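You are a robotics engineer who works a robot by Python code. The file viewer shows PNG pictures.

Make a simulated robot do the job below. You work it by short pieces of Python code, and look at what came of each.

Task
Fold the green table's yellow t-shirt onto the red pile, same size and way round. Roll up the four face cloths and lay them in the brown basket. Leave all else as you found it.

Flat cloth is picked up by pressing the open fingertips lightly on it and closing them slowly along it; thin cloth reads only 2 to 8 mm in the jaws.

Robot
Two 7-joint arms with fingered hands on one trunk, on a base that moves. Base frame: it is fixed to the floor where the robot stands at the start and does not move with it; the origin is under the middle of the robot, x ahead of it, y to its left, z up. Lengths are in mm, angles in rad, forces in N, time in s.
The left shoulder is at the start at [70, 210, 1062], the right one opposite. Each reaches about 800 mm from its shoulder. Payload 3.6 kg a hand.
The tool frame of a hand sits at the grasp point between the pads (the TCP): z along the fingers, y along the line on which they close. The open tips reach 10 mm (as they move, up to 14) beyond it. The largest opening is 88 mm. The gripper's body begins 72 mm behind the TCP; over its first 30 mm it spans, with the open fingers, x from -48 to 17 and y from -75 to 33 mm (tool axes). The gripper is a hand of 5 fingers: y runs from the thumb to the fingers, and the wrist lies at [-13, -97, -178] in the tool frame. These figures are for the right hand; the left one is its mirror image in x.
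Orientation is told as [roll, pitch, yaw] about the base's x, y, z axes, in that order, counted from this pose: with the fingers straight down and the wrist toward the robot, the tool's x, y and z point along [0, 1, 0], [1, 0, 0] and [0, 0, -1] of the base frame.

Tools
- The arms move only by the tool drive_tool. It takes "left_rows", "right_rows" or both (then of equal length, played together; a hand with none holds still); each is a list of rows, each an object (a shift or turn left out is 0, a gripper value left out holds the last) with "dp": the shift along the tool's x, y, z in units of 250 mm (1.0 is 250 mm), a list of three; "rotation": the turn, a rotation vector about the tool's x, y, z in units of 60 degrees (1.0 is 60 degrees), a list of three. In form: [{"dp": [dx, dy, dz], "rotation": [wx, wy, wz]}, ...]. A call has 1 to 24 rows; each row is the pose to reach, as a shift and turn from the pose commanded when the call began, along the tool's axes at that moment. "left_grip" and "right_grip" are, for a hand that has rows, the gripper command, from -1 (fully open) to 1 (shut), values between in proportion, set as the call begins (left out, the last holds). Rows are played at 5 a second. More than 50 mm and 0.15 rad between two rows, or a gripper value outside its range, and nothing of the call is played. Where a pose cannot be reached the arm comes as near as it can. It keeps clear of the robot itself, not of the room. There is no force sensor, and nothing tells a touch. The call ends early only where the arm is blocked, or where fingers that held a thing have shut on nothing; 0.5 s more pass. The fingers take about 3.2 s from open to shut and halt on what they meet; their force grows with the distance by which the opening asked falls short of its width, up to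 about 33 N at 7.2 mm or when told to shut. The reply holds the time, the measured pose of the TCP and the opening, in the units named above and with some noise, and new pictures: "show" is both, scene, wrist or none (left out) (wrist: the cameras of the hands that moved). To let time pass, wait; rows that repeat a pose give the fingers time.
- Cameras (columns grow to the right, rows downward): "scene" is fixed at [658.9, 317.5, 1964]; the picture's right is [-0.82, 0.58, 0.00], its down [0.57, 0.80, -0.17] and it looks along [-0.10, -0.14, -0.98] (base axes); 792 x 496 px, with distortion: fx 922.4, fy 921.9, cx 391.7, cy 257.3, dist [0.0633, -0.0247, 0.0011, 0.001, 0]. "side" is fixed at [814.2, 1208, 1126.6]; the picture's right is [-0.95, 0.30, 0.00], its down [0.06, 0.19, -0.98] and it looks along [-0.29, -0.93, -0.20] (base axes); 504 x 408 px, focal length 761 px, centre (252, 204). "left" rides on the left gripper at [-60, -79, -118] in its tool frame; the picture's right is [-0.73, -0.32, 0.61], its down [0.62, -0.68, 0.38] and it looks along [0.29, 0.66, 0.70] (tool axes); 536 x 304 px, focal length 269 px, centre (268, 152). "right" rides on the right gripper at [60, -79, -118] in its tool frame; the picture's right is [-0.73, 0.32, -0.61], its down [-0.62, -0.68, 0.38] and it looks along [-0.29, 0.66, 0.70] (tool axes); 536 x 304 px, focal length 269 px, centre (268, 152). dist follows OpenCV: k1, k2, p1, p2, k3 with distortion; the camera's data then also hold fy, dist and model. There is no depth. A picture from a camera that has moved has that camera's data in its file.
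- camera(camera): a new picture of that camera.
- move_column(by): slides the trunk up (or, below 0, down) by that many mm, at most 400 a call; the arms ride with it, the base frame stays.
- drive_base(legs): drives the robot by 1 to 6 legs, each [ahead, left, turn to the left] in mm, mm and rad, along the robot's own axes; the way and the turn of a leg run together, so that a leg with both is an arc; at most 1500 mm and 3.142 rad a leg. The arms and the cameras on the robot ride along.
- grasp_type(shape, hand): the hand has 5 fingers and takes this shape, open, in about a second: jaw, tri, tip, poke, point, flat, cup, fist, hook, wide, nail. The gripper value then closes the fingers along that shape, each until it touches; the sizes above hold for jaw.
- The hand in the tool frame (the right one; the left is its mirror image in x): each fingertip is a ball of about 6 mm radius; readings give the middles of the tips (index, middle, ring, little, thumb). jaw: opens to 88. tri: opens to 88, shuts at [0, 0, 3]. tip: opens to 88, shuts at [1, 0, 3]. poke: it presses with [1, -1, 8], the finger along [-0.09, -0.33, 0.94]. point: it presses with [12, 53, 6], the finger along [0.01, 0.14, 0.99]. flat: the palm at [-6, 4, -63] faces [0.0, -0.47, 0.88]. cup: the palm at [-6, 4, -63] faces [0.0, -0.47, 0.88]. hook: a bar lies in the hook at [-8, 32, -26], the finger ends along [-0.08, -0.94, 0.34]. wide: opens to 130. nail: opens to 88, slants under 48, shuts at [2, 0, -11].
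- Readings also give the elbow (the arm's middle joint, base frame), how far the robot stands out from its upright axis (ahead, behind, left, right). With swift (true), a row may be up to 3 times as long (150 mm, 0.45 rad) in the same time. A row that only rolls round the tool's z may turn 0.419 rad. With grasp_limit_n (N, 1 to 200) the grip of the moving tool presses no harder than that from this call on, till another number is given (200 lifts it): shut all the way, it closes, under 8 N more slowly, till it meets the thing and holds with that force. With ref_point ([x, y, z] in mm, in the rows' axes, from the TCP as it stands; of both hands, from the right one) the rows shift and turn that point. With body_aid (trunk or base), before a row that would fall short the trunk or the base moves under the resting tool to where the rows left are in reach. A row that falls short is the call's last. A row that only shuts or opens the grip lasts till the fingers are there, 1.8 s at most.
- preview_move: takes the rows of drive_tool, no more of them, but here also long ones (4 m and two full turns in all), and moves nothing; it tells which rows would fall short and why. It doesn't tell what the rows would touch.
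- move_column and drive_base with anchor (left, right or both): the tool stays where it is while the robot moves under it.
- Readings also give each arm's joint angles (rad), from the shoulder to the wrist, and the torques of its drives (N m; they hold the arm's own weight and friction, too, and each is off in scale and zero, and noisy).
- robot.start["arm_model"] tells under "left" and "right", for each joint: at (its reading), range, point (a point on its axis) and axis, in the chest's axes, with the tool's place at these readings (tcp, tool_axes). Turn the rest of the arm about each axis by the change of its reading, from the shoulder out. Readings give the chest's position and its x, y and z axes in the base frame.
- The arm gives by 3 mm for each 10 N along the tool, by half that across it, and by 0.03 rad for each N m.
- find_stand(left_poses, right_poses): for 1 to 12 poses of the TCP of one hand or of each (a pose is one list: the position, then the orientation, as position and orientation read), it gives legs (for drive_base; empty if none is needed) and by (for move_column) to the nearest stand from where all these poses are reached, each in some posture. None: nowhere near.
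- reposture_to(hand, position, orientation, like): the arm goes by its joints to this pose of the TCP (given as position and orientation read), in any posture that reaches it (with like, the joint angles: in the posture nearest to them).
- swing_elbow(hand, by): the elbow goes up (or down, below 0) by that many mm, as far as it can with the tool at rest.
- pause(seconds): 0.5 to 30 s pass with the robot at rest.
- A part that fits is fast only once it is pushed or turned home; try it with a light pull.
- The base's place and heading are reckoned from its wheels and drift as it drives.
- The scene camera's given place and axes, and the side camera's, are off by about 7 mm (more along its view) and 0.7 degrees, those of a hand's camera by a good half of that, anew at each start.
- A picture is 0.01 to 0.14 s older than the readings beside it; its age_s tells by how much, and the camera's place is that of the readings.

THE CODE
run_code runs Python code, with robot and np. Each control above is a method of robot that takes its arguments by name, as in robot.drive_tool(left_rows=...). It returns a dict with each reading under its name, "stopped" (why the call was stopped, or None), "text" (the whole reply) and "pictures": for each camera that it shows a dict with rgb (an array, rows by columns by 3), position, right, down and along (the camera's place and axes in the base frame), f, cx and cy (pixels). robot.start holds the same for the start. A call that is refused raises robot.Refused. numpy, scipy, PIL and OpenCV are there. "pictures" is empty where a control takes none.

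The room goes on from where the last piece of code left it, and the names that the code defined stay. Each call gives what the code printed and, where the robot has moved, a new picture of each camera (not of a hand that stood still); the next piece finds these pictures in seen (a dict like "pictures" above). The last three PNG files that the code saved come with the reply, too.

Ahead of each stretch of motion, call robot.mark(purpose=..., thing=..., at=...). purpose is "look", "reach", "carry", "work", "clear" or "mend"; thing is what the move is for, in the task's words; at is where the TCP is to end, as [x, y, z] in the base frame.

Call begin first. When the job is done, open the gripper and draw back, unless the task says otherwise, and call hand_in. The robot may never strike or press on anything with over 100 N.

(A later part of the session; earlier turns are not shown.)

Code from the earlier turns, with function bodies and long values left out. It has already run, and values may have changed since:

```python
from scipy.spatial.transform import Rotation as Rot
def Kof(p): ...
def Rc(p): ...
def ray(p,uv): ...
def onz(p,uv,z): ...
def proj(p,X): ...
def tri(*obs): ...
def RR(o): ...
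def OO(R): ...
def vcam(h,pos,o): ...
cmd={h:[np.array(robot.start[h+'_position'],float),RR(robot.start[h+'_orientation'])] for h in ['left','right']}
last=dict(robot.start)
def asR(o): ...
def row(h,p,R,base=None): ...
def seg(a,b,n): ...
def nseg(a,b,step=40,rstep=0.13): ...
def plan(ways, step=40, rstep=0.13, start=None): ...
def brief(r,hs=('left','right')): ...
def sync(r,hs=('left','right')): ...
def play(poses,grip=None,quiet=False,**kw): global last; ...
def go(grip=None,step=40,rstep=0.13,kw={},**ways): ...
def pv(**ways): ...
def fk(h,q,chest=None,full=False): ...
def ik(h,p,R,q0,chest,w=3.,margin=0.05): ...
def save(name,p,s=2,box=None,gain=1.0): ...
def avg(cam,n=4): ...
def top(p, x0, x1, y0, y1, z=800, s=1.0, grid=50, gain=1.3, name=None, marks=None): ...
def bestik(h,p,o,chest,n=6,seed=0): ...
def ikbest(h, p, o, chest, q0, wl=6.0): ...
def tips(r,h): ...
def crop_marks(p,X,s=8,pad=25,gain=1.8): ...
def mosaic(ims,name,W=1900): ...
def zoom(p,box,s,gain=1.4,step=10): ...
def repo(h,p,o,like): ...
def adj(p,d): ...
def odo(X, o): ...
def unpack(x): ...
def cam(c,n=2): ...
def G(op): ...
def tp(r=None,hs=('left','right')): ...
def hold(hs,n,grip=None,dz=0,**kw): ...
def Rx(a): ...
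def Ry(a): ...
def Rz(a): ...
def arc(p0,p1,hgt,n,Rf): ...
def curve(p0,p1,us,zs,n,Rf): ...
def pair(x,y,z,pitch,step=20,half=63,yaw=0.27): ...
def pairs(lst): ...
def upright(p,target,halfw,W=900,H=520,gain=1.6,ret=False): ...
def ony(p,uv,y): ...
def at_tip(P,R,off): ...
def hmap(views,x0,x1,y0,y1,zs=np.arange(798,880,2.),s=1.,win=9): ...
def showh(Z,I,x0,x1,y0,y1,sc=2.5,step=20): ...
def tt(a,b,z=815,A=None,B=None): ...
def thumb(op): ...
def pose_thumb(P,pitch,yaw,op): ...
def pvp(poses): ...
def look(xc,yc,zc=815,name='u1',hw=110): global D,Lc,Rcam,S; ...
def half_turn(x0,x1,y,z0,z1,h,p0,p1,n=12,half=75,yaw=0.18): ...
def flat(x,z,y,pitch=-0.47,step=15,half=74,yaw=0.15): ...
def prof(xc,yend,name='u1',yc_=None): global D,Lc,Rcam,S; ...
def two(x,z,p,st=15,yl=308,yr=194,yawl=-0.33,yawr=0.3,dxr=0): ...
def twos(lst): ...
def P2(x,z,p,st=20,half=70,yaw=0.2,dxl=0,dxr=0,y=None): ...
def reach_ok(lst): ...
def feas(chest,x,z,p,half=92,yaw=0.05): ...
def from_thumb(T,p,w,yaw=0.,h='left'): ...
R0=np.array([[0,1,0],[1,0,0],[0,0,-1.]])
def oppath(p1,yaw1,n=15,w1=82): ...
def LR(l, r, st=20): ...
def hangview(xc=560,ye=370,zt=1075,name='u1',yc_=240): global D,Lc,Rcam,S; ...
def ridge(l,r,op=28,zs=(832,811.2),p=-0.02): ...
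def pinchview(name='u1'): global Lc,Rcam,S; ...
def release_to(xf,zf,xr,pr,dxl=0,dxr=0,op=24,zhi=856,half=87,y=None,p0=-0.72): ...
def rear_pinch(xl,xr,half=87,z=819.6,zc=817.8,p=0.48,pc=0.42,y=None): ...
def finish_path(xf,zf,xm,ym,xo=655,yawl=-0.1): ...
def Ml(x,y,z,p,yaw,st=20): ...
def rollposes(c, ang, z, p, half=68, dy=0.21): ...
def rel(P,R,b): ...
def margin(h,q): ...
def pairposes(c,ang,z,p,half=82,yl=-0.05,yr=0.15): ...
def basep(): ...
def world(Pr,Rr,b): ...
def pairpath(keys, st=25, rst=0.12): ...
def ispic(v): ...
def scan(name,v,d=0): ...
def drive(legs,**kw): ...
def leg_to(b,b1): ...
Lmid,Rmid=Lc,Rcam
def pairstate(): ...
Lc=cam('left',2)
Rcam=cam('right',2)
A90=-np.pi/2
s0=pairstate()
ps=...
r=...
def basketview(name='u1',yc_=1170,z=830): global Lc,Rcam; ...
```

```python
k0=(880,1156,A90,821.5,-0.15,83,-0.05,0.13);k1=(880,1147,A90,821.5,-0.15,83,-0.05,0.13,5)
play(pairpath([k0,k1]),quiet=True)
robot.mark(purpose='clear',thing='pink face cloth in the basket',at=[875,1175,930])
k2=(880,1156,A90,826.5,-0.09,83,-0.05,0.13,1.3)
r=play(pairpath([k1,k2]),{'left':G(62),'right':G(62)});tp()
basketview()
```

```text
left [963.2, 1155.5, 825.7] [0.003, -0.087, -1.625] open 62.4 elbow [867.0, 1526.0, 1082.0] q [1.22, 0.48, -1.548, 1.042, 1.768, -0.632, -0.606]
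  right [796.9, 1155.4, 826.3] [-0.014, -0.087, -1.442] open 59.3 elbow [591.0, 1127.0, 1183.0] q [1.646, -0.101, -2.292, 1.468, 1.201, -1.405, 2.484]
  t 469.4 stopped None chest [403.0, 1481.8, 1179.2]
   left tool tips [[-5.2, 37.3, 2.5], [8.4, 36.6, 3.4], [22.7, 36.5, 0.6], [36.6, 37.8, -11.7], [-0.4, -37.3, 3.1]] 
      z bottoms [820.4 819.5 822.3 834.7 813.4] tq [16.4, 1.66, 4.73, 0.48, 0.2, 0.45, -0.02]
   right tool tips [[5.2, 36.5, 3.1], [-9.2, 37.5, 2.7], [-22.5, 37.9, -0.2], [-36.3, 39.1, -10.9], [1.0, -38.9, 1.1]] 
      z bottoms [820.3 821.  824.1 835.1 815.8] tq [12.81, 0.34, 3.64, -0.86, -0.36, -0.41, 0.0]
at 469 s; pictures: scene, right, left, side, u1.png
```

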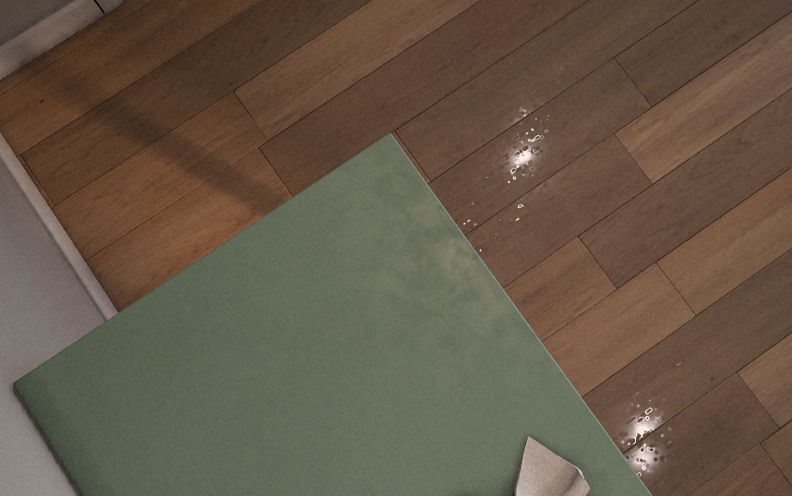

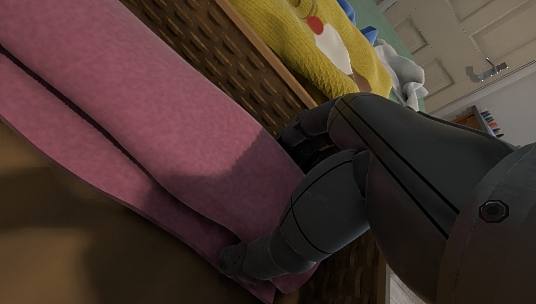

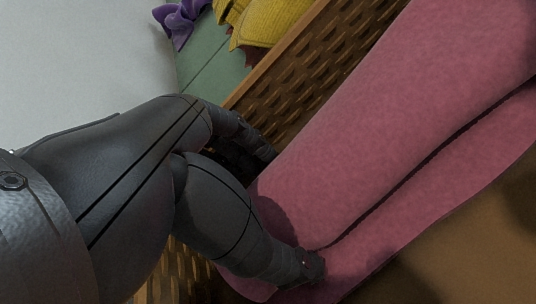

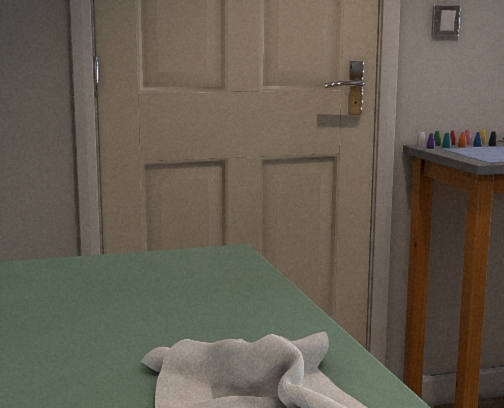

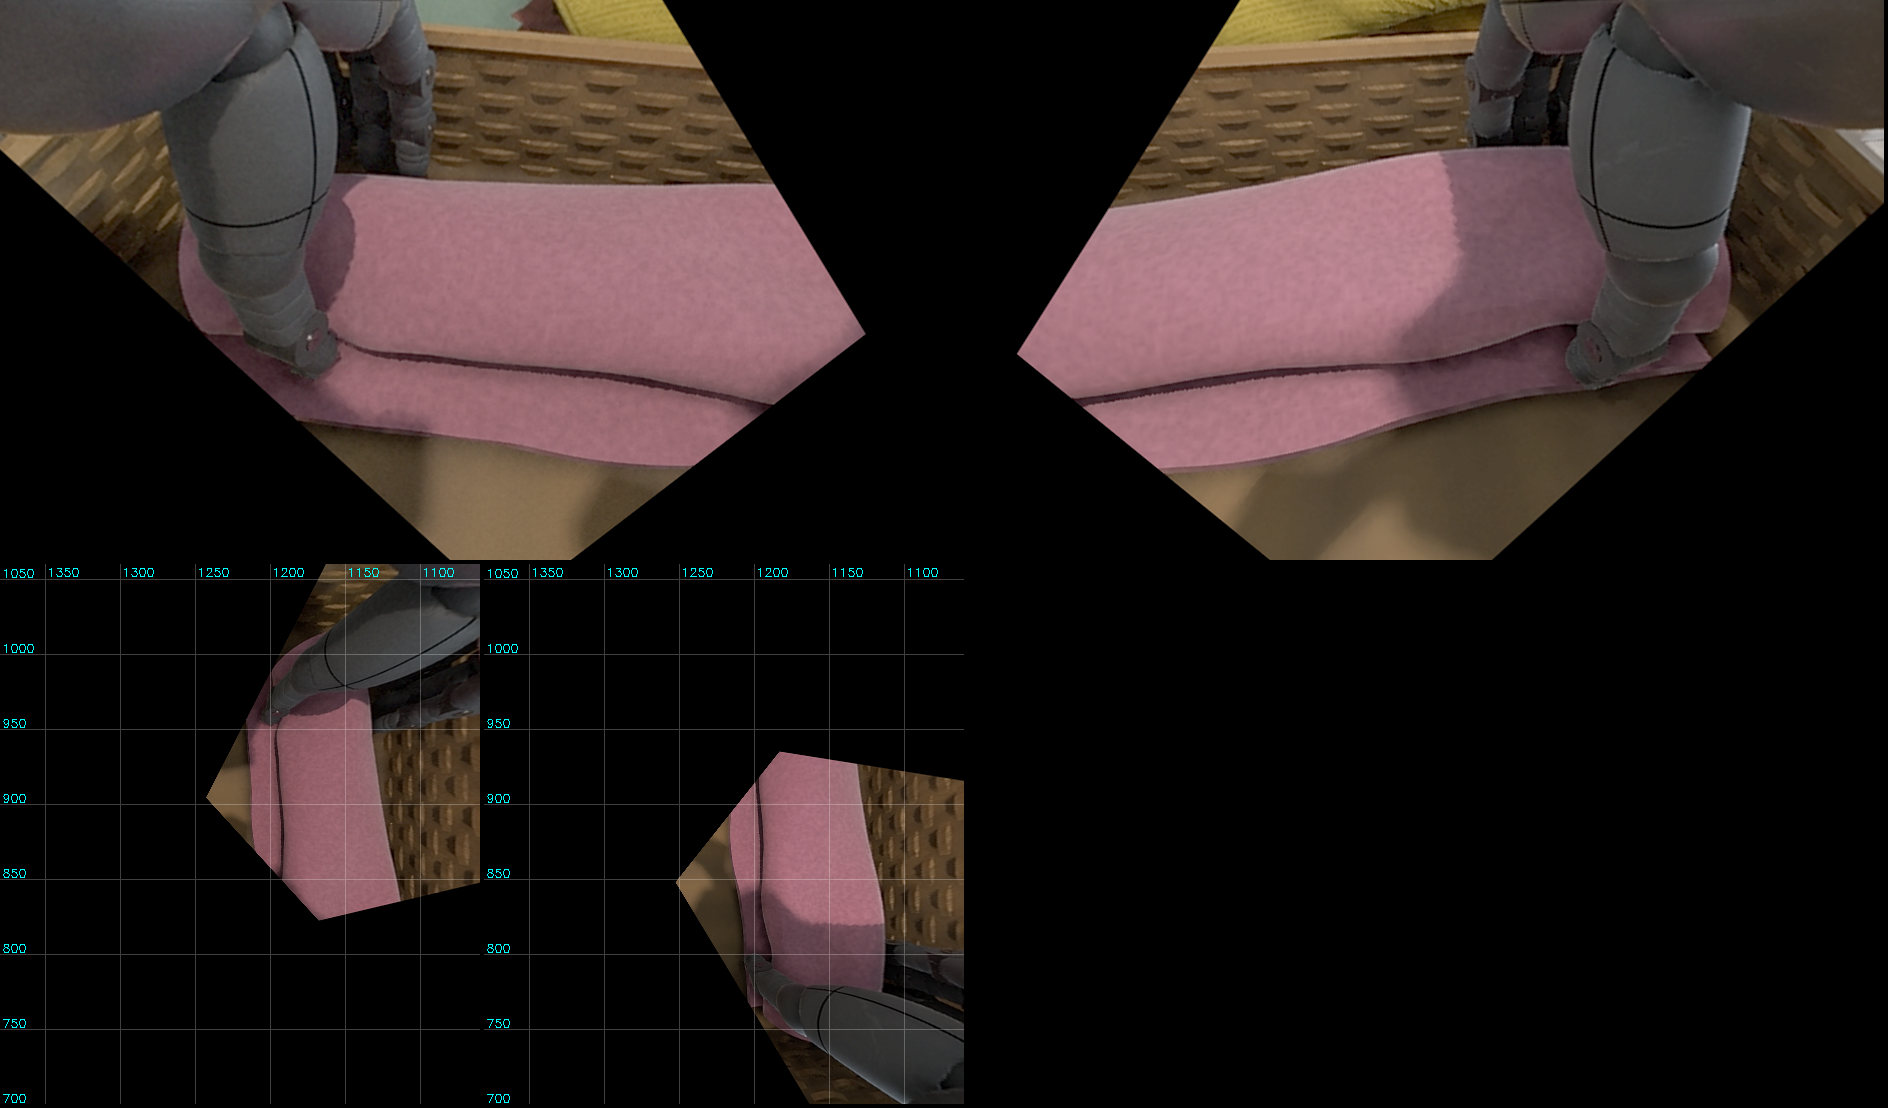

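```python
ps=pairpath([k2,(880,1157,A90,856,-0.05,83,-0.05,0.13,8),(878,1160,A90,880,0.0,83,-0.05,0.13,13),(850,1165,-1.35,945,0.08,85,-0.05,0.08,25)])
if pvp(ps): r=play(ps)
basketview(z=825)
```

```text
left [932.8, 1183.0, 944.8] [-0.002, 0.077, -1.396] open 62.4 elbow [890.0, 1556.0, 1175.0] q [1.567, 0.614, -1.721, 1.478, 1.478, -0.857, 0.19]
  right [767.4, 1146.3, 945.2] [0.007, 0.082, -1.267] open 59.3 elbow [527.0, 1071.0, 1284.0] q [1.969, 0.18, -2.171, 1.829, 1.347, -1.299, 2.255]
  t 471.8 stopped None chest [402.5, 1481.8, 1179.8]
at 472 s; pictures: scene, right, left, side, u1.png
```

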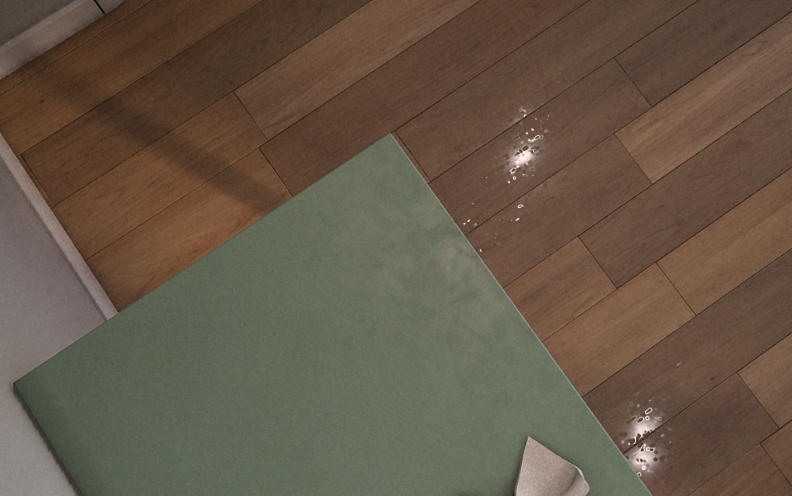

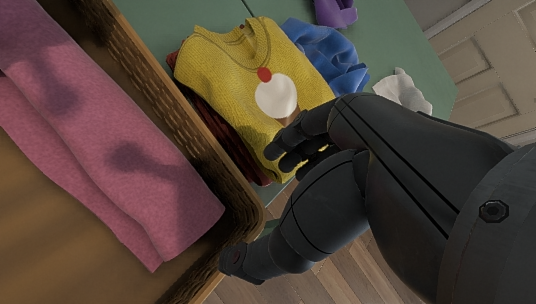

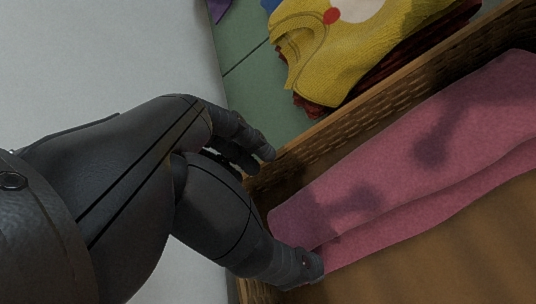

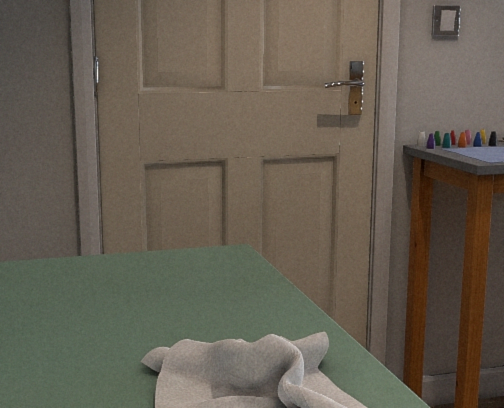

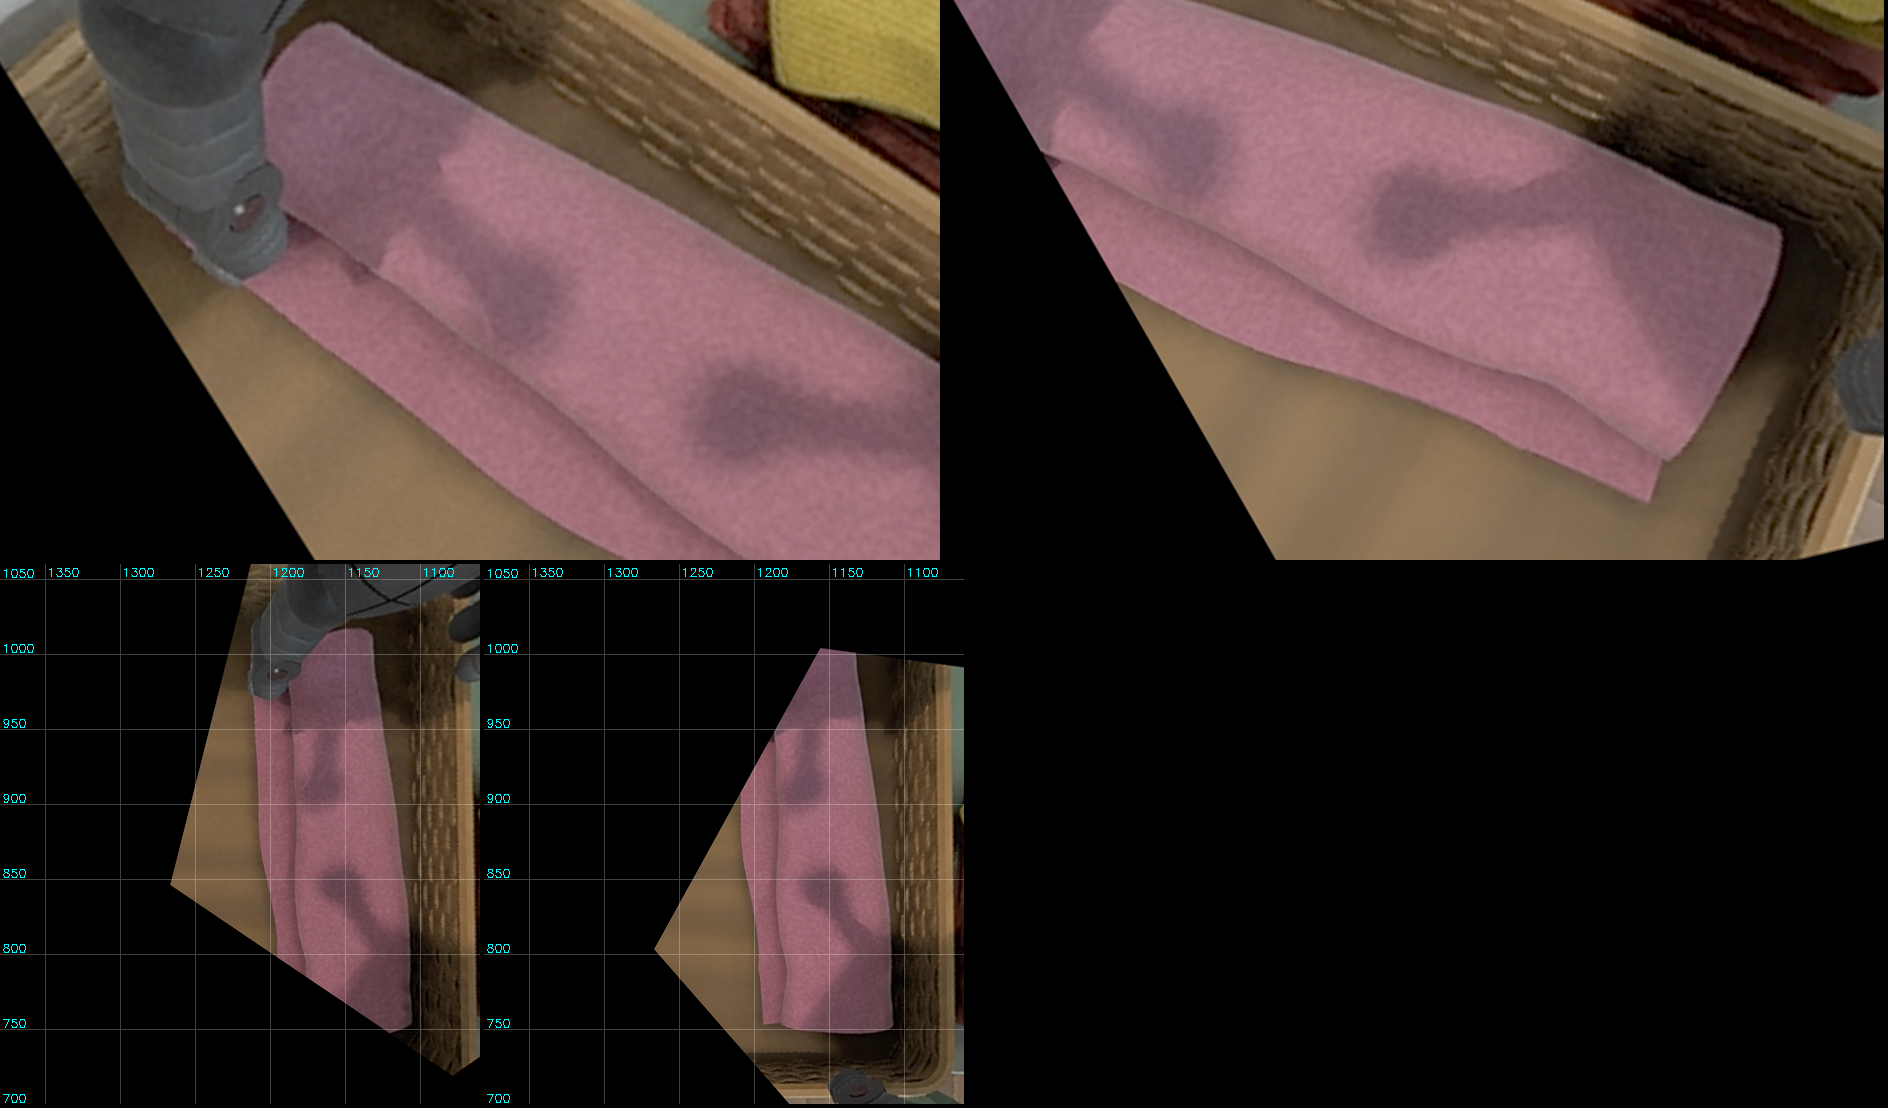

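```python
robot.mark(purpose='reach',thing='white face cloth',at=[540,545,990])
b=basep();c=world((500,0,0),np.eye(3),b)[0]
ps=pairpath([pairstate(),(c[0],c[1],b[2],985,0.05,95,0,0,35)],rst=0.13)
if pvp(ps):
    r=play(ps,{'left':G(30),'right':G(30)})
    b=basep();b1=(365,1152,0);b2=(140,1105,0);b3=(30,545,0)
    r=drive([leg_to(b,b1),leg_to(b1,b2),leg_to(b2,b3)]);brief(r)
    S=cam('scene');D=cam('side',3);Lc=cam('left',2);Rcam=cam('right',2)
    mosaic([top(Lc,470,770,390,700,810,2.),top(Rcam,470,770,390,700,810,2.),top(S,470,770,390,700,810,2.),upright(D,(610,540,820),160,1000,480)],'u1')
```

```text
left [848.3, 1241.8, 985.0] [0.003, 0.049, -0.681] open 30.0 elbow [889.0, 1576.0, 1225.0] q [1.778, 0.67, -1.843, 2.068, 1.033, -1.292, 1.513]
  right [728.2, 1093.6, 984.4] [-0.002, 0.047, -0.679] open 29.2 elbow [423.0, 1012.0, 1302.0] q [2.098, 0.559, -2.222, 2.08, 1.127, -1.021, 1.672]
  t 473.6 stopped None chest [402.4, 1481.6, 1179.4]
base [24.1, 561.2, -0.022] stopped None t 480.5
  left [526.5, 641.7, 985.4] [0.002, 0.049, -0.026] open 30.0 elbow [355.0, 933.0, 1225.0] q [1.777, 0.672, -1.841, 2.068, 1.035, -1.288, 1.511]
  right [521.8, 451.2, 985.0] [0.0, 0.045, -0.023] open 29.2 elbow [330.0, 201.0, 1302.0] q [2.1, 0.559, -2.222, 2.079, 1.129, -1.021, 1.672]
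  t 480.5 stopped None chest [26.6, 559.4, 1179.5]
at 480 s; pictures: scene, right, left, side, u1.png
```

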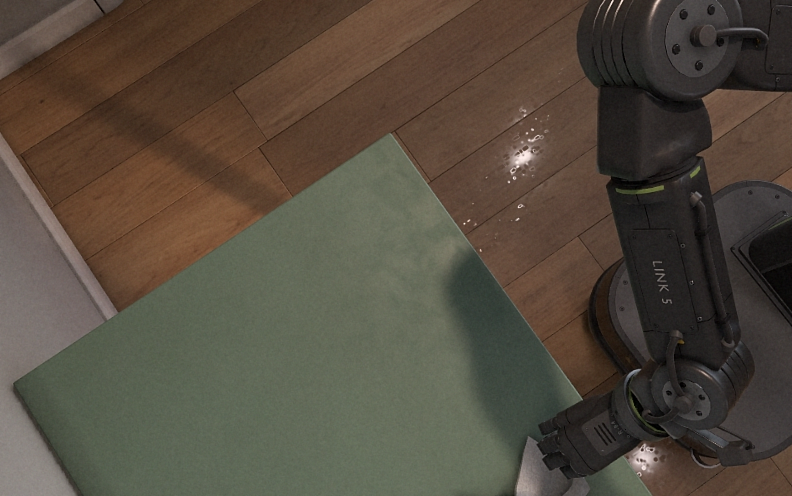

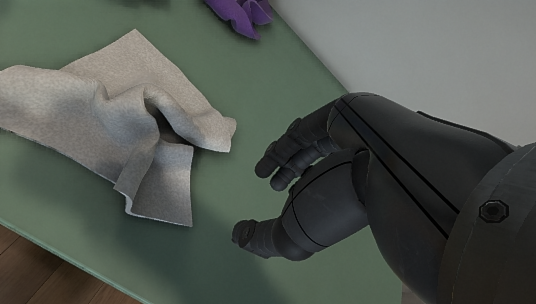

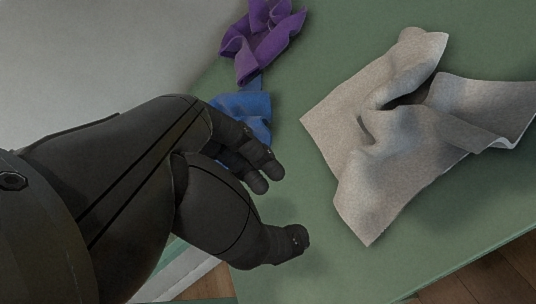

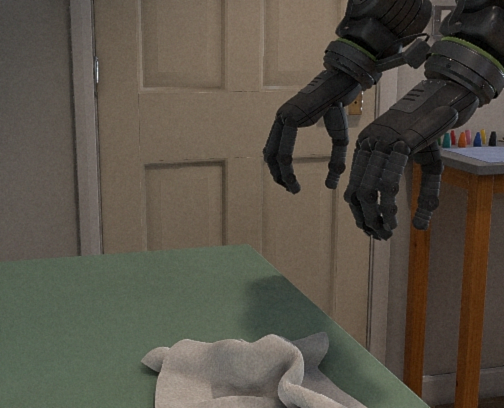

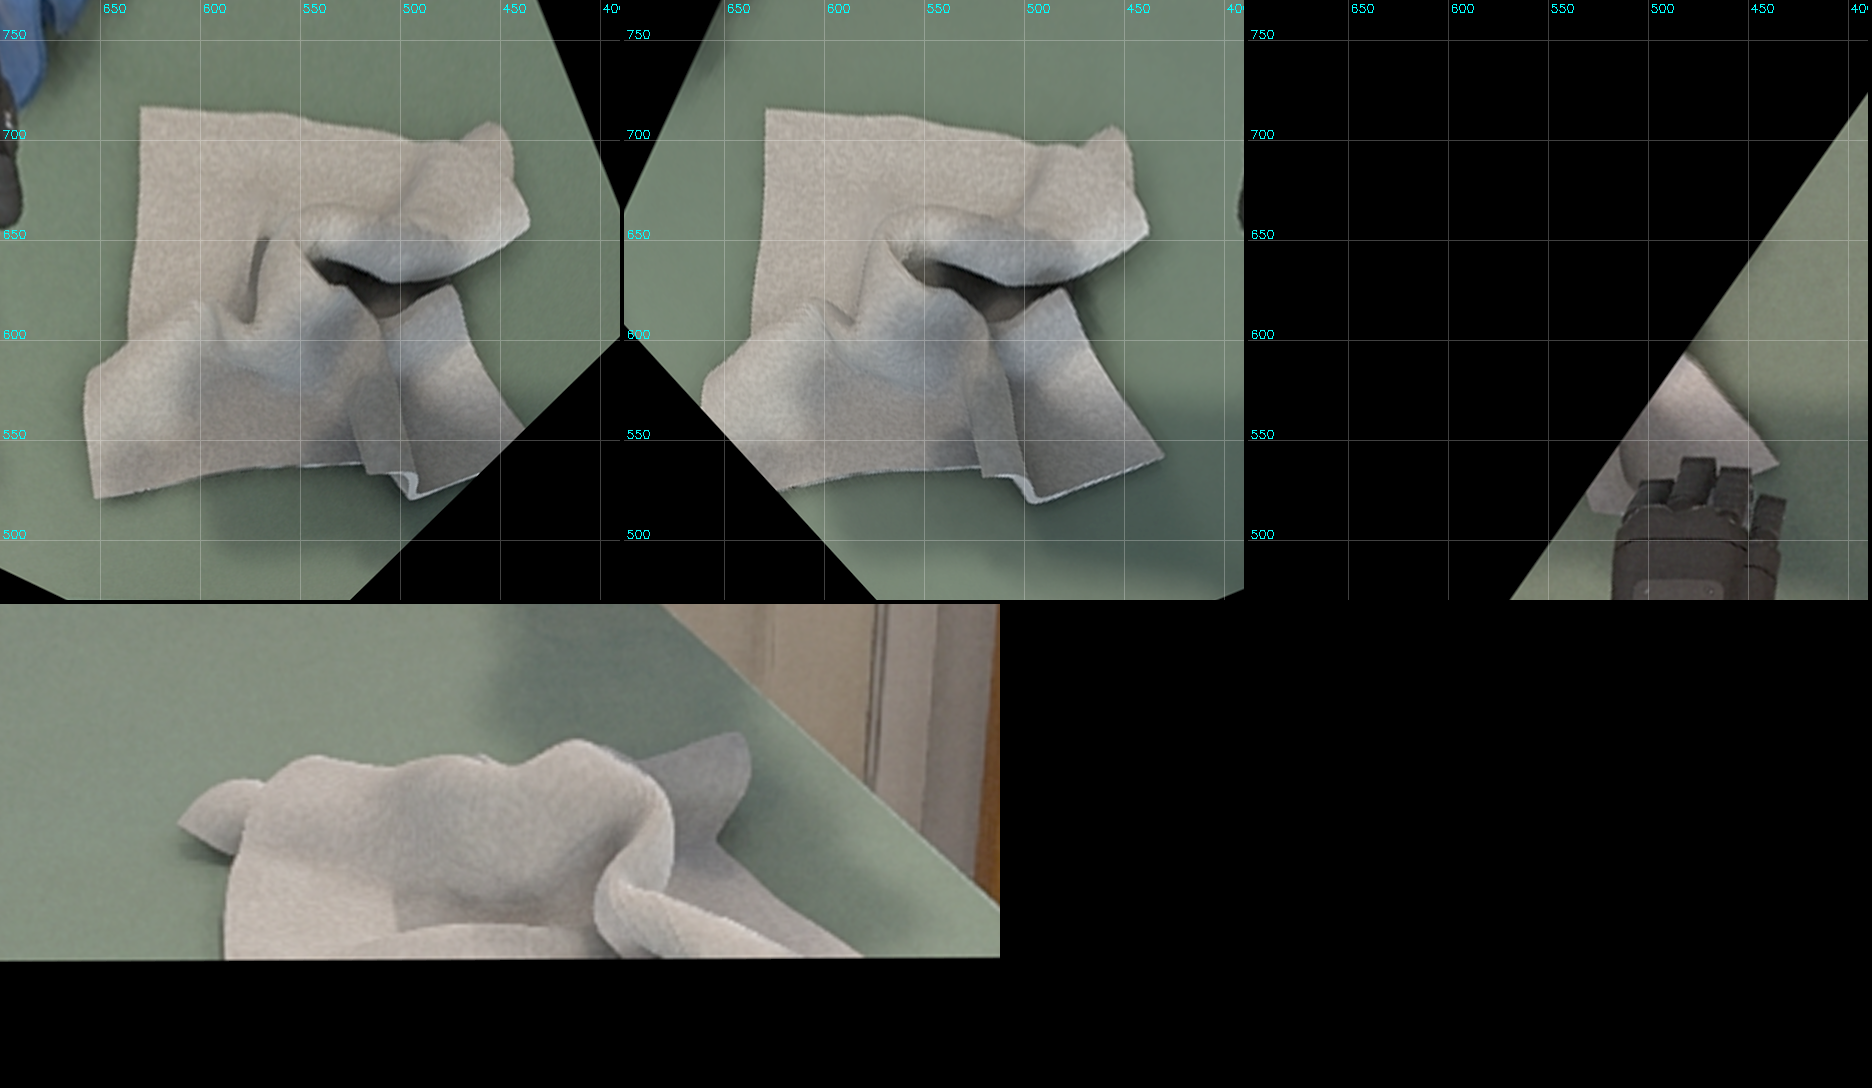

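```python
robot.mark(purpose='reach',thing='white face cloth, near edge',at=[570,545,811])
Lw,Rw=Lc,Rcam
ps=plan({'left':[Ml(560,622,900,-0.02,0.03,30),Ml(568,615,858,-0.06,0.05,20)],'right':[Ml(555,466,900,-0.02,0.3,30),Ml(565,475,858,-0.06,0.38,20)]})
if pvp(ps): r=play(ps,{'left':G(28),'right':G(28)})
Lc=cam('left',2);Rcam=cam('right',2)
mosaic([top(Lc,490,660,500,690,806,4,grid=20,marks=tips(last,'left')),top(Rcam,490,660,400,590,806,4,grid=20,marks=tips(last,'right')),upright(Lc,(570,600,815),90,890,440),upright(Rcam,(570,490,815),90,890,440)],'u1')
```

```text
left [568.7, 616.4, 858.2] [0.002, -0.058, 0.049] open 28.1 elbow [385.0, 877.0, 1159.0] q [1.545, 0.464, -2.019, 1.808, 0.653, -1.168, 1.782]
  right [565.3, 475.6, 857.8] [-0.002, -0.058, 0.38] open 27.7 elbow [359.0, 200.9, 1186.0] q [1.656, 0.557, -2.169, 1.819, 0.642, -0.709, 1.443]
  t 483.1 stopped None chest [27.0, 559.6, 1179.3]
Traceback (most recent call last):
  File "code158", line 6, in <module>
    mosaic([top(Lc,490,660,500,690,806,4,grid=20,marks=tips(last,'left')),top(Rcam,490,660,400,590,806,4,grid=20,marks=tips(last,'right')),upright(Lc,(570,600,815),90,890,440),upright(Rcam,(570,490,815),90,890,440)],'u1')
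            ~~~^^^^^^^^^^^^^^^^^^^^^^^^^^^^^^^^^^^^^^^^^^^^^^^^^^^^^^^^^^
  File "code7", line 28, in top
    for m in marks or []: cv2.circle(im,(int((y1-m[1])*s),int((x1-m[0])*s)),4,(255,0,0),1)
             ^^^^^^^^^^^
ValueError: The truth value of an array with more than one element is ambiguous. Use a.any() or a.all()
at 483 s; pictures: scene, right, left, side
```

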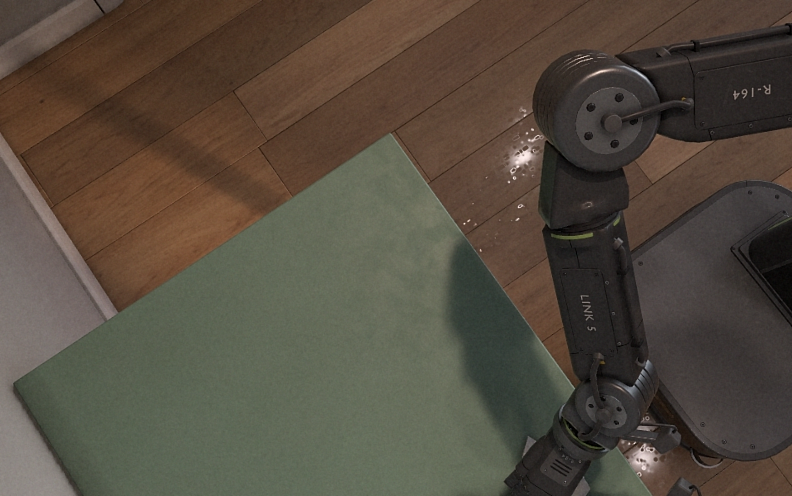

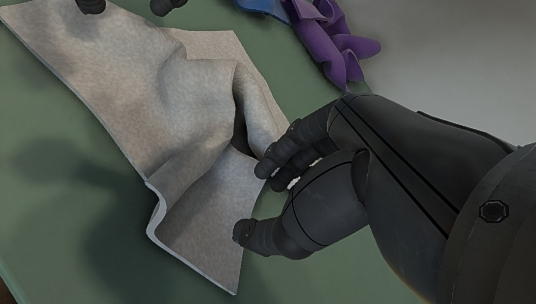

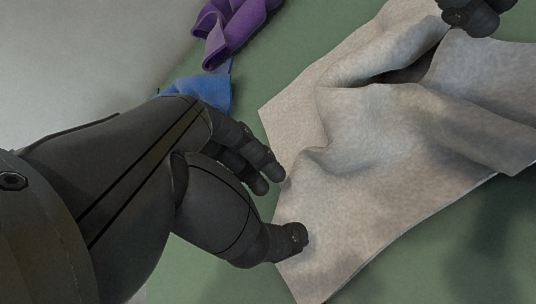

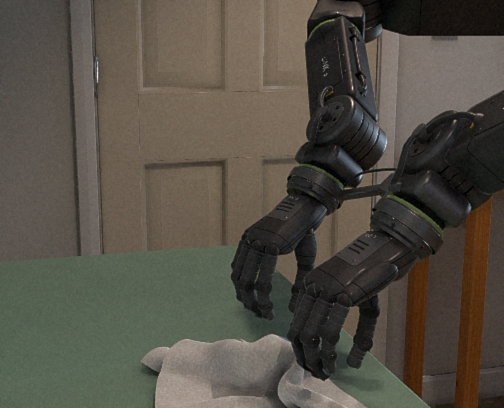

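```python
def mk(h): return [tuple(t) for t in tips(last,h)]
mosaic([top(Lc,490,660,500,690,806,4,grid=20,marks=mk('left')),top(Rcam,490,660,400,590,806,4,grid=20,marks=mk('right')),upright(Lc,(570,600,815),90,890,440),upright(Rcam,(570,490,815),90,890,440)],'u1')
print(tri((Rcam,(237,295)),(Rw,(192,227))), tri((Rcam,(147,231)),(Rw,(126,210))), tri((Rcam,(162,200)),(Rw,(130,197))), tri((Rcam,(146,180)),(Rw,(113,188))))
```

```text
(array([540.1, 431. , 814.6]), [array([0.1, 0.7]), array([-0.1, -0.3])]) (array([522.4, 496.7, 802.8]), [array([-0.7, -0.4]), array([0.5, 0.1])]) (array([523.8, 504.2, 839.3]), [array([2. , 0.9]), array([-1.3, -0.1])]) (array([525.3, 519.6, 832.4]), [array([-0.7, -0.3]), array([ 0.5, -0. ])])
at 483 s; pictures: u1.png
```

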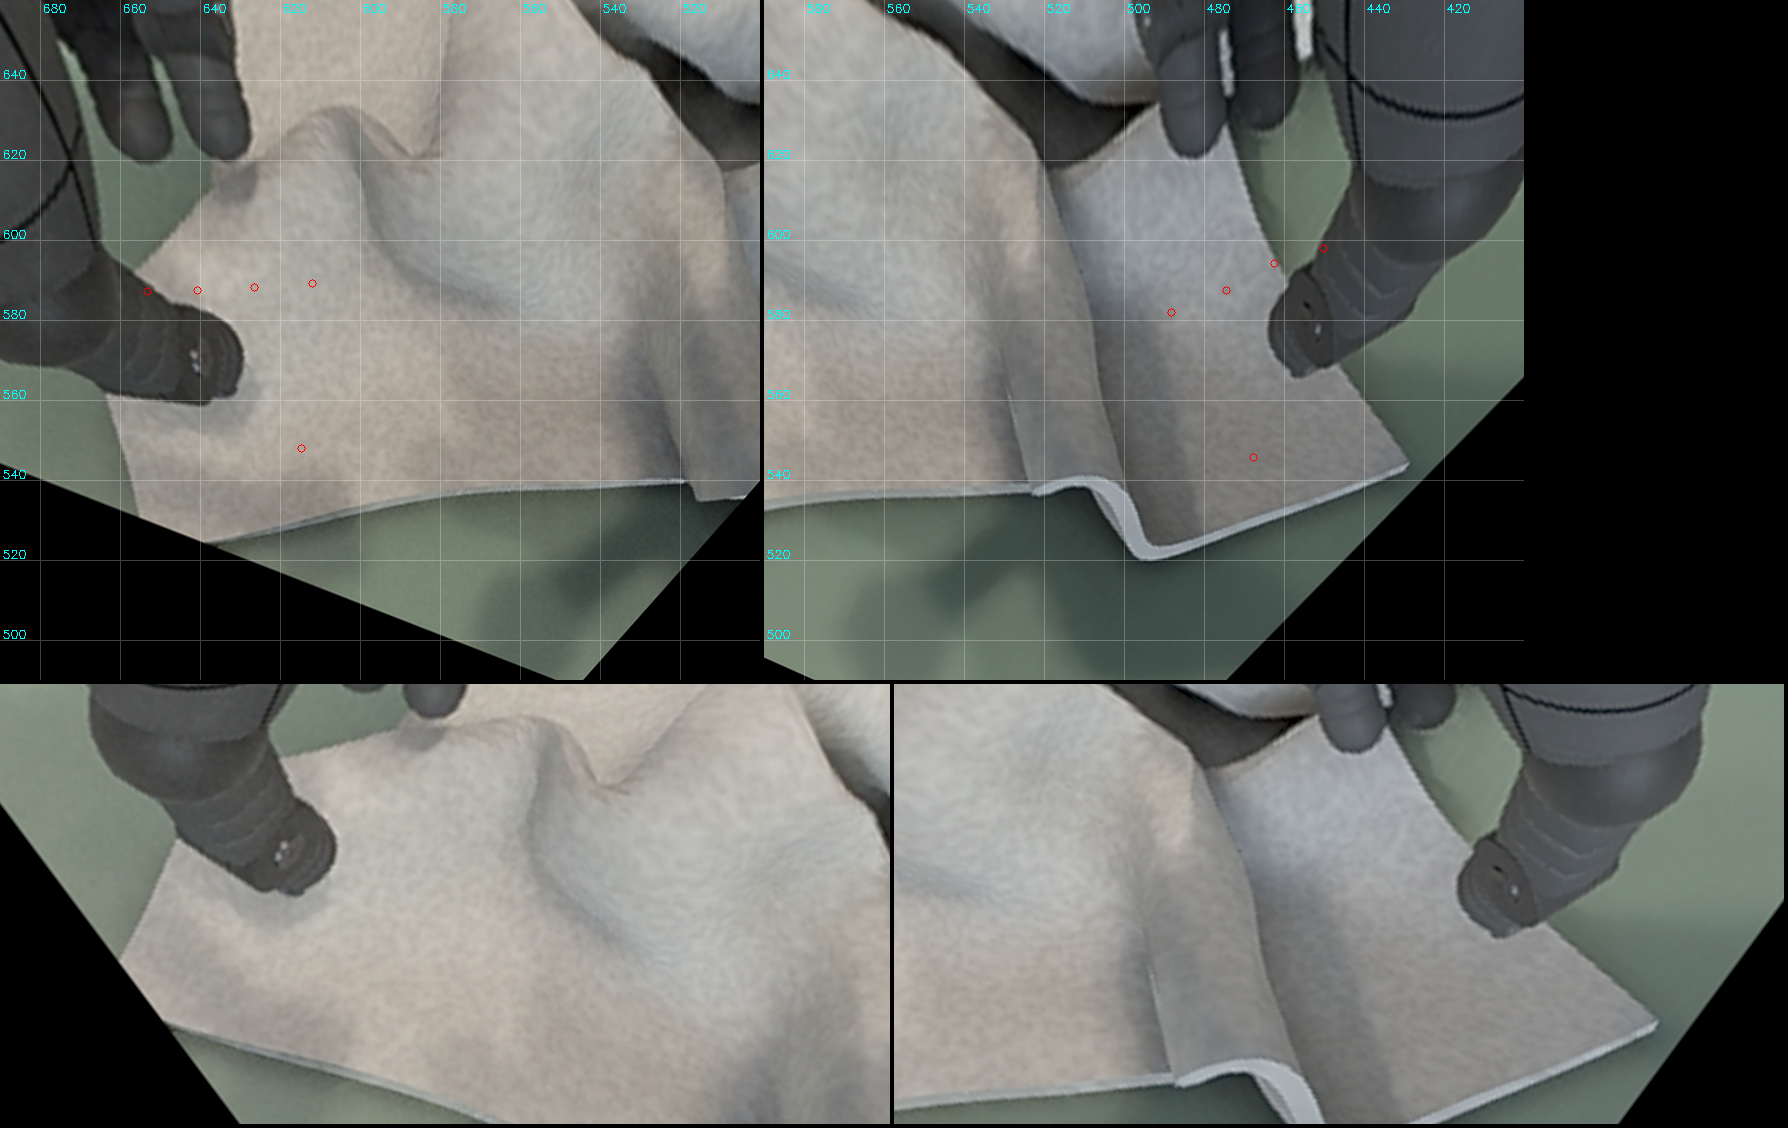

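```python
ps=plan({'left':[Ml(570,615.5,832,-0.06,0.05,14),Ml(570,615.5,811.3,-0.06,0.05,7)],'right':[Ml(569,476.5,832,-0.06,0.38,14),Ml(569,476.5,811.3,-0.06,0.38,7)]})
if pvp(ps):
    play(ps,quiet=True);r=hold(['left','right'],4,{'left':1,'right':1});tp()
pinchview()
```

```text
left [571.3, 616.3, 815.6] [0.0, -0.066, 0.049] open 2.7 elbow [386.0, 866.0, 1133.0] q [1.454, 0.426, -2.051, 1.712, 0.562, -1.112, 1.822]
  right [569.2, 477.7, 814.1] [-0.003, -0.061, 0.382] open 0.0 elbow [364.0, 213.0, 1155.0] q [1.539, 0.513, -2.169, 1.709, 0.536, -0.667, 1.491]
  t 487.1 stopped None chest [24.9, 559.9, 1179.6]
   left tool tips [[-5.8, 11.0, 2.9], [10.3, 7.2, 1.3], [22.6, 3.9, 0.6], [35.1, 6.0, -9.7], [-1.7, -2.9, 1.4]] 
      z bottoms [807.4 808.8 809.3 819.7 808. ] tq [9.28, 0.14, 2.08, 0.62, 0.58, 0.4, -0.07]
   right tool tips [[5.7, 4.1, 3.7], [-9.0, 2.8, 4.7], [-24.3, 0.1, 1.3], [-36.7, -0.6, -9.9], [-0.6, -8.3, 3.1]] 
      z bottoms [804.6 803.6 806.9 818.1 804.5] tq [10.45, 0.52, 3.5, -0.21, 0.0, 0.0, -0.04]
at 487 s; pictures: scene, right, left, side, u1.png
```

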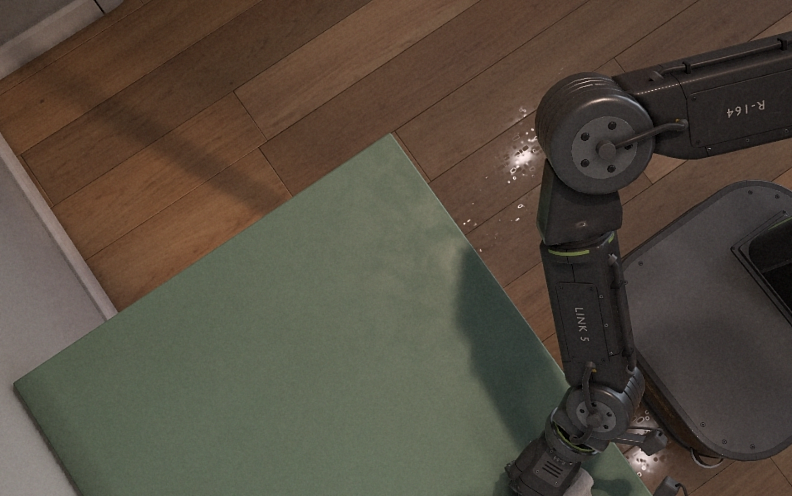

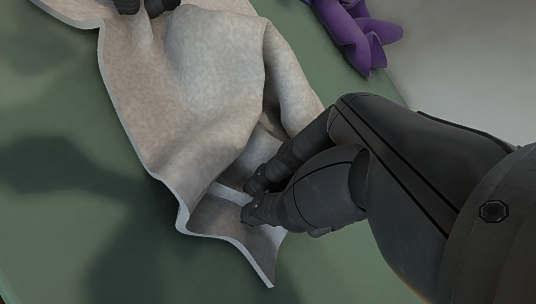

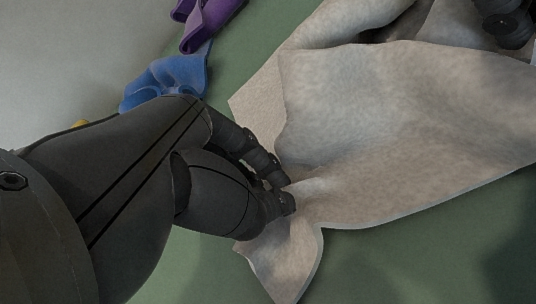

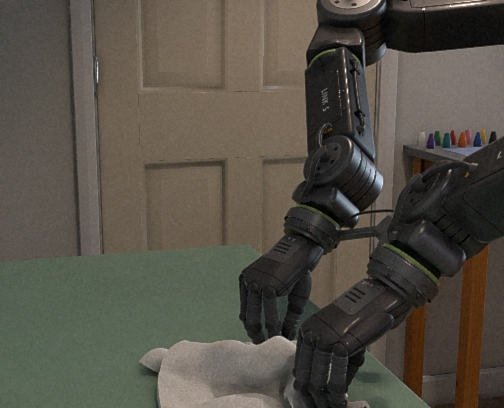

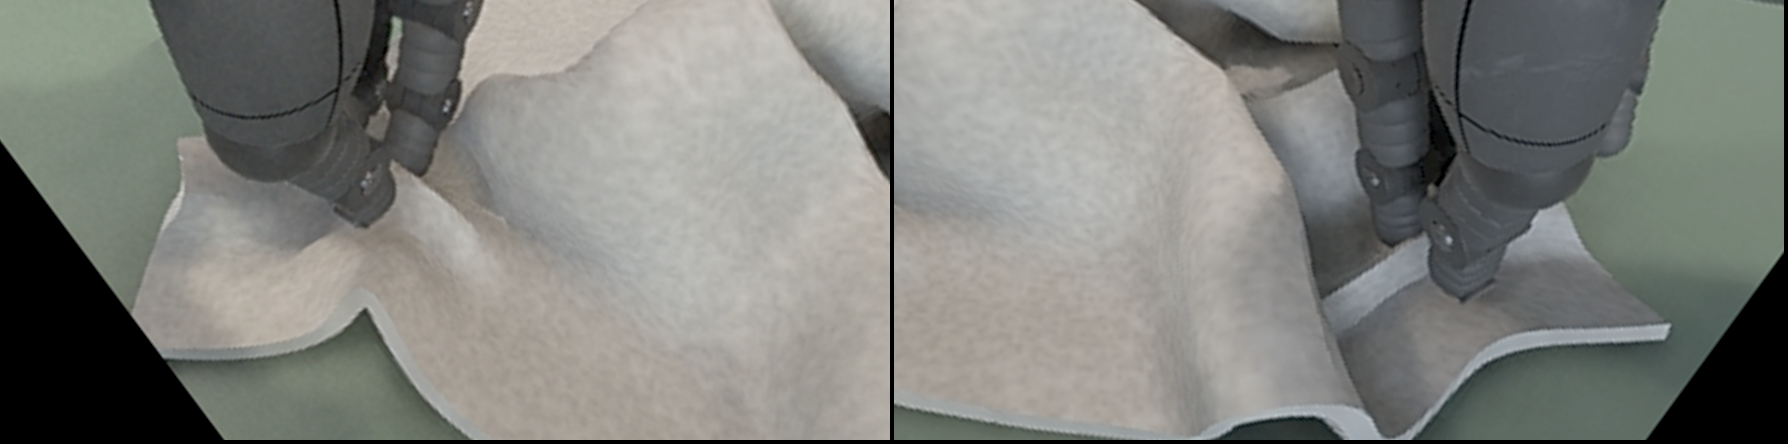

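```python
robot.mark(purpose='work',thing='white face cloth (lift to hang flat)',at=[560,545,1046])
ps=plan({'left':[Ml(571,620,835,-0.08,0.03,9),Ml(585,630,890,-0.15,0.0,18)],'right':[Ml(571,472,835,-0.08,0.3,9),Ml(585,462,890,-0.15,0.08,18)]})
if pvp(ps): r=play(ps);tp()
pinchview()
```

```text
left [585.0, 630.0, 889.5] [-0.002, -0.15, 0.0] open 2.3 elbow [378.0, 896.0, 1176.0] q [1.607, 0.531, -2.03, 1.866, 0.581, -1.136, 1.763]
  right [585.8, 463.0, 889.8] [0.0, -0.148, 0.084] open 0.0 elbow [359.0, 201.0, 1186.0] q [1.648, 0.562, -2.079, 1.861, 0.574, -0.991, 1.681]
  t 489.8 stopped None chest [27.1, 559.7, 1178.8]
   left tool tips [[-5.8, 11.0, 2.9], [9.5, 5.3, 2.0], [22.6, 3.9, 0.6], [34.8, 5.2, -10.3], [-3.7, -1.4, 1.0]] 
      z bottoms [882.3 882.3 883.4 894.4 882.3] tq [13.48, -0.03, 5.12, -0.23, -0.53, -0.12, -0.02]
   right tool tips [[5.9, 5.4, 3.9], [-8.7, 4.5, 4.7], [-24.1, 0.9, 1.6], [-36.7, -0.6, -9.9], [-0.6, -8.3, 3.1]] 
      z bottoms [880.7 879.8 882.4 893.5 879.5] tq [12.15, 0.05, 5.45, -0.05, -0.51, -0.02, 0.03]
at 490 s; pictures: scene, right, left, side, u1.png
```

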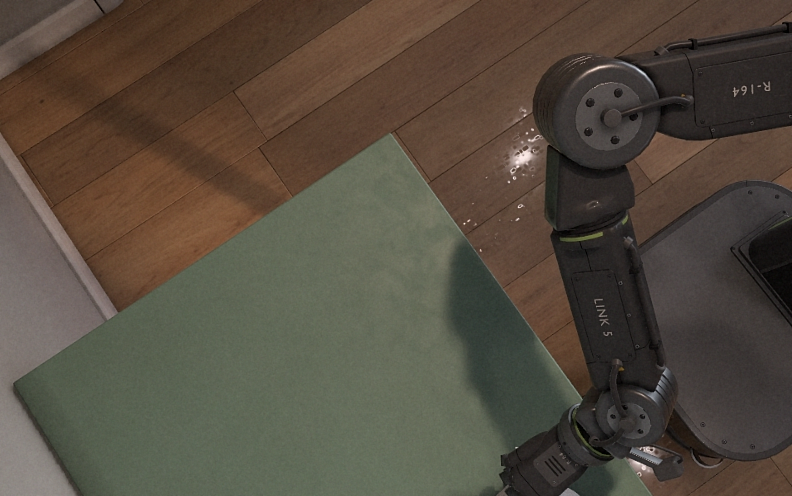

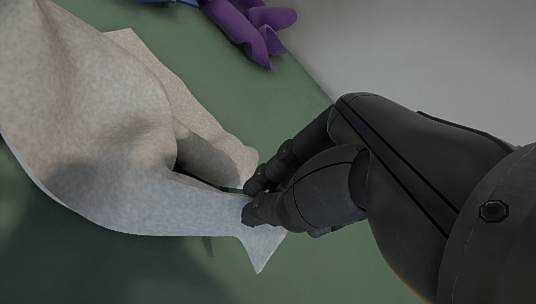

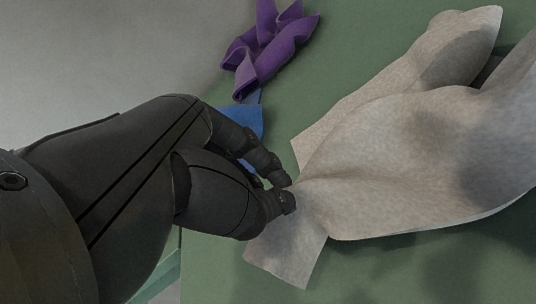

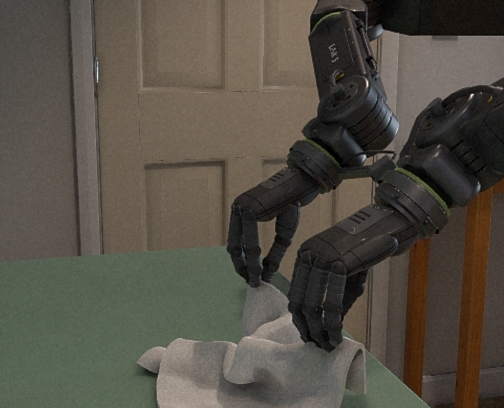

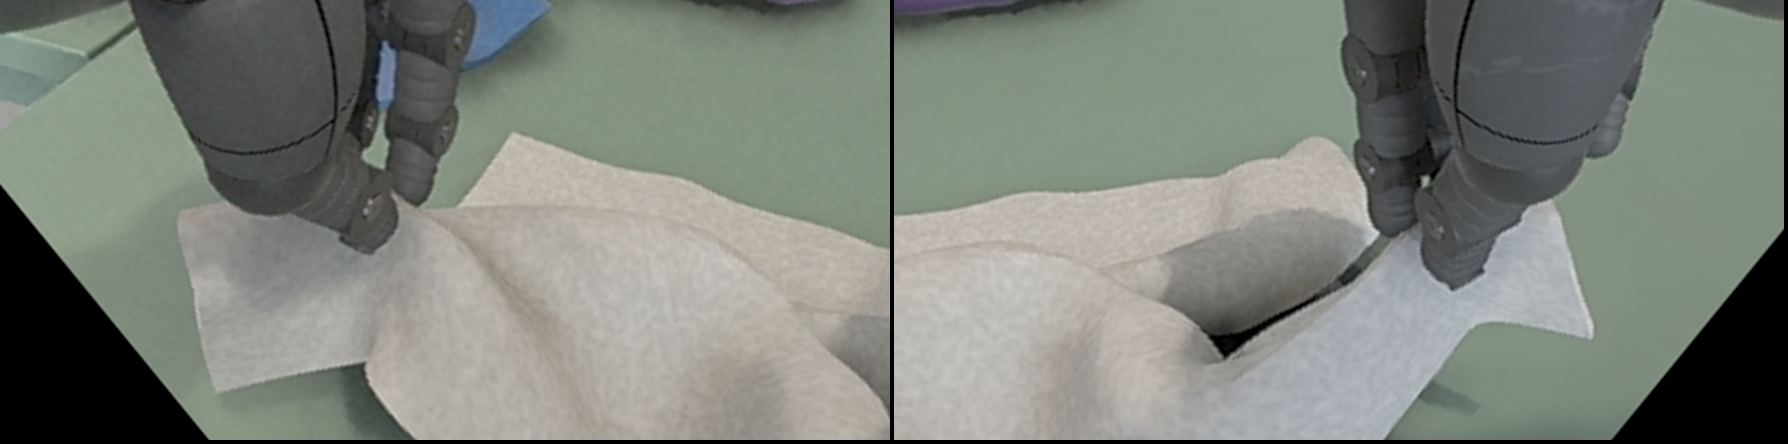

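```python
ps=plan({'left':[Ml(585,636,960,-0.2,0.0,20),Ml(535,638,1055,-0.25,0.0,22)],'right':[Ml(585,456,960,-0.2,0.0,20),Ml(535,454,1055,-0.25,0.0,22)]})
if pvp(ps): r=play(ps);tp()
hangview(540,680,1055,yc_=546)
```

```text
left [534.8, 638.9, 1054.7] [0.0, -0.246, -0.002] open 2.3 elbow [335.0, 920.0, 1305.0] q [2.115, 0.614, -2.068, 2.213, 0.888, -1.248, 1.805]
  right [535.3, 455.3, 1054.5] [-0.002, -0.246, 0.002] open 0.0 elbow [319.0, 172.0, 1285.0] q [2.044, 0.675, -1.998, 2.208, 0.859, -1.25, 1.707]
  t 492.2 stopped None chest [26.1, 559.8, 1179.4]
   left tool tips [[-5.8, 11.0, 2.9], [9.5, 5.3, 2.0], [22.6, 3.9, 0.6], [34.8, 5.2, -10.3], [-3.7, -1.4, 1.0]] 
      z bottoms [1048.6 1048.1 1049.1 1060.  1047.4] tq [12.27, -1.0, 4.52, -2.23, -0.56, -0.04, -0.07]
   right tool tips [[5.9, 5.4, 3.9], [-8.7, 4.5, 4.7], [-24.1, 0.9, 1.6], [-36.7, -0.6, -9.9], [-0.6, -8.3, 3.1]] 
      z bottoms [1046.  1045.1 1047.2 1058.  1043.5] tq [11.34, -1.62, 5.21, -1.31, -0.58, -0.03, 0.01]
at 493 s; pictures: scene, right, left, side, u1.png
```

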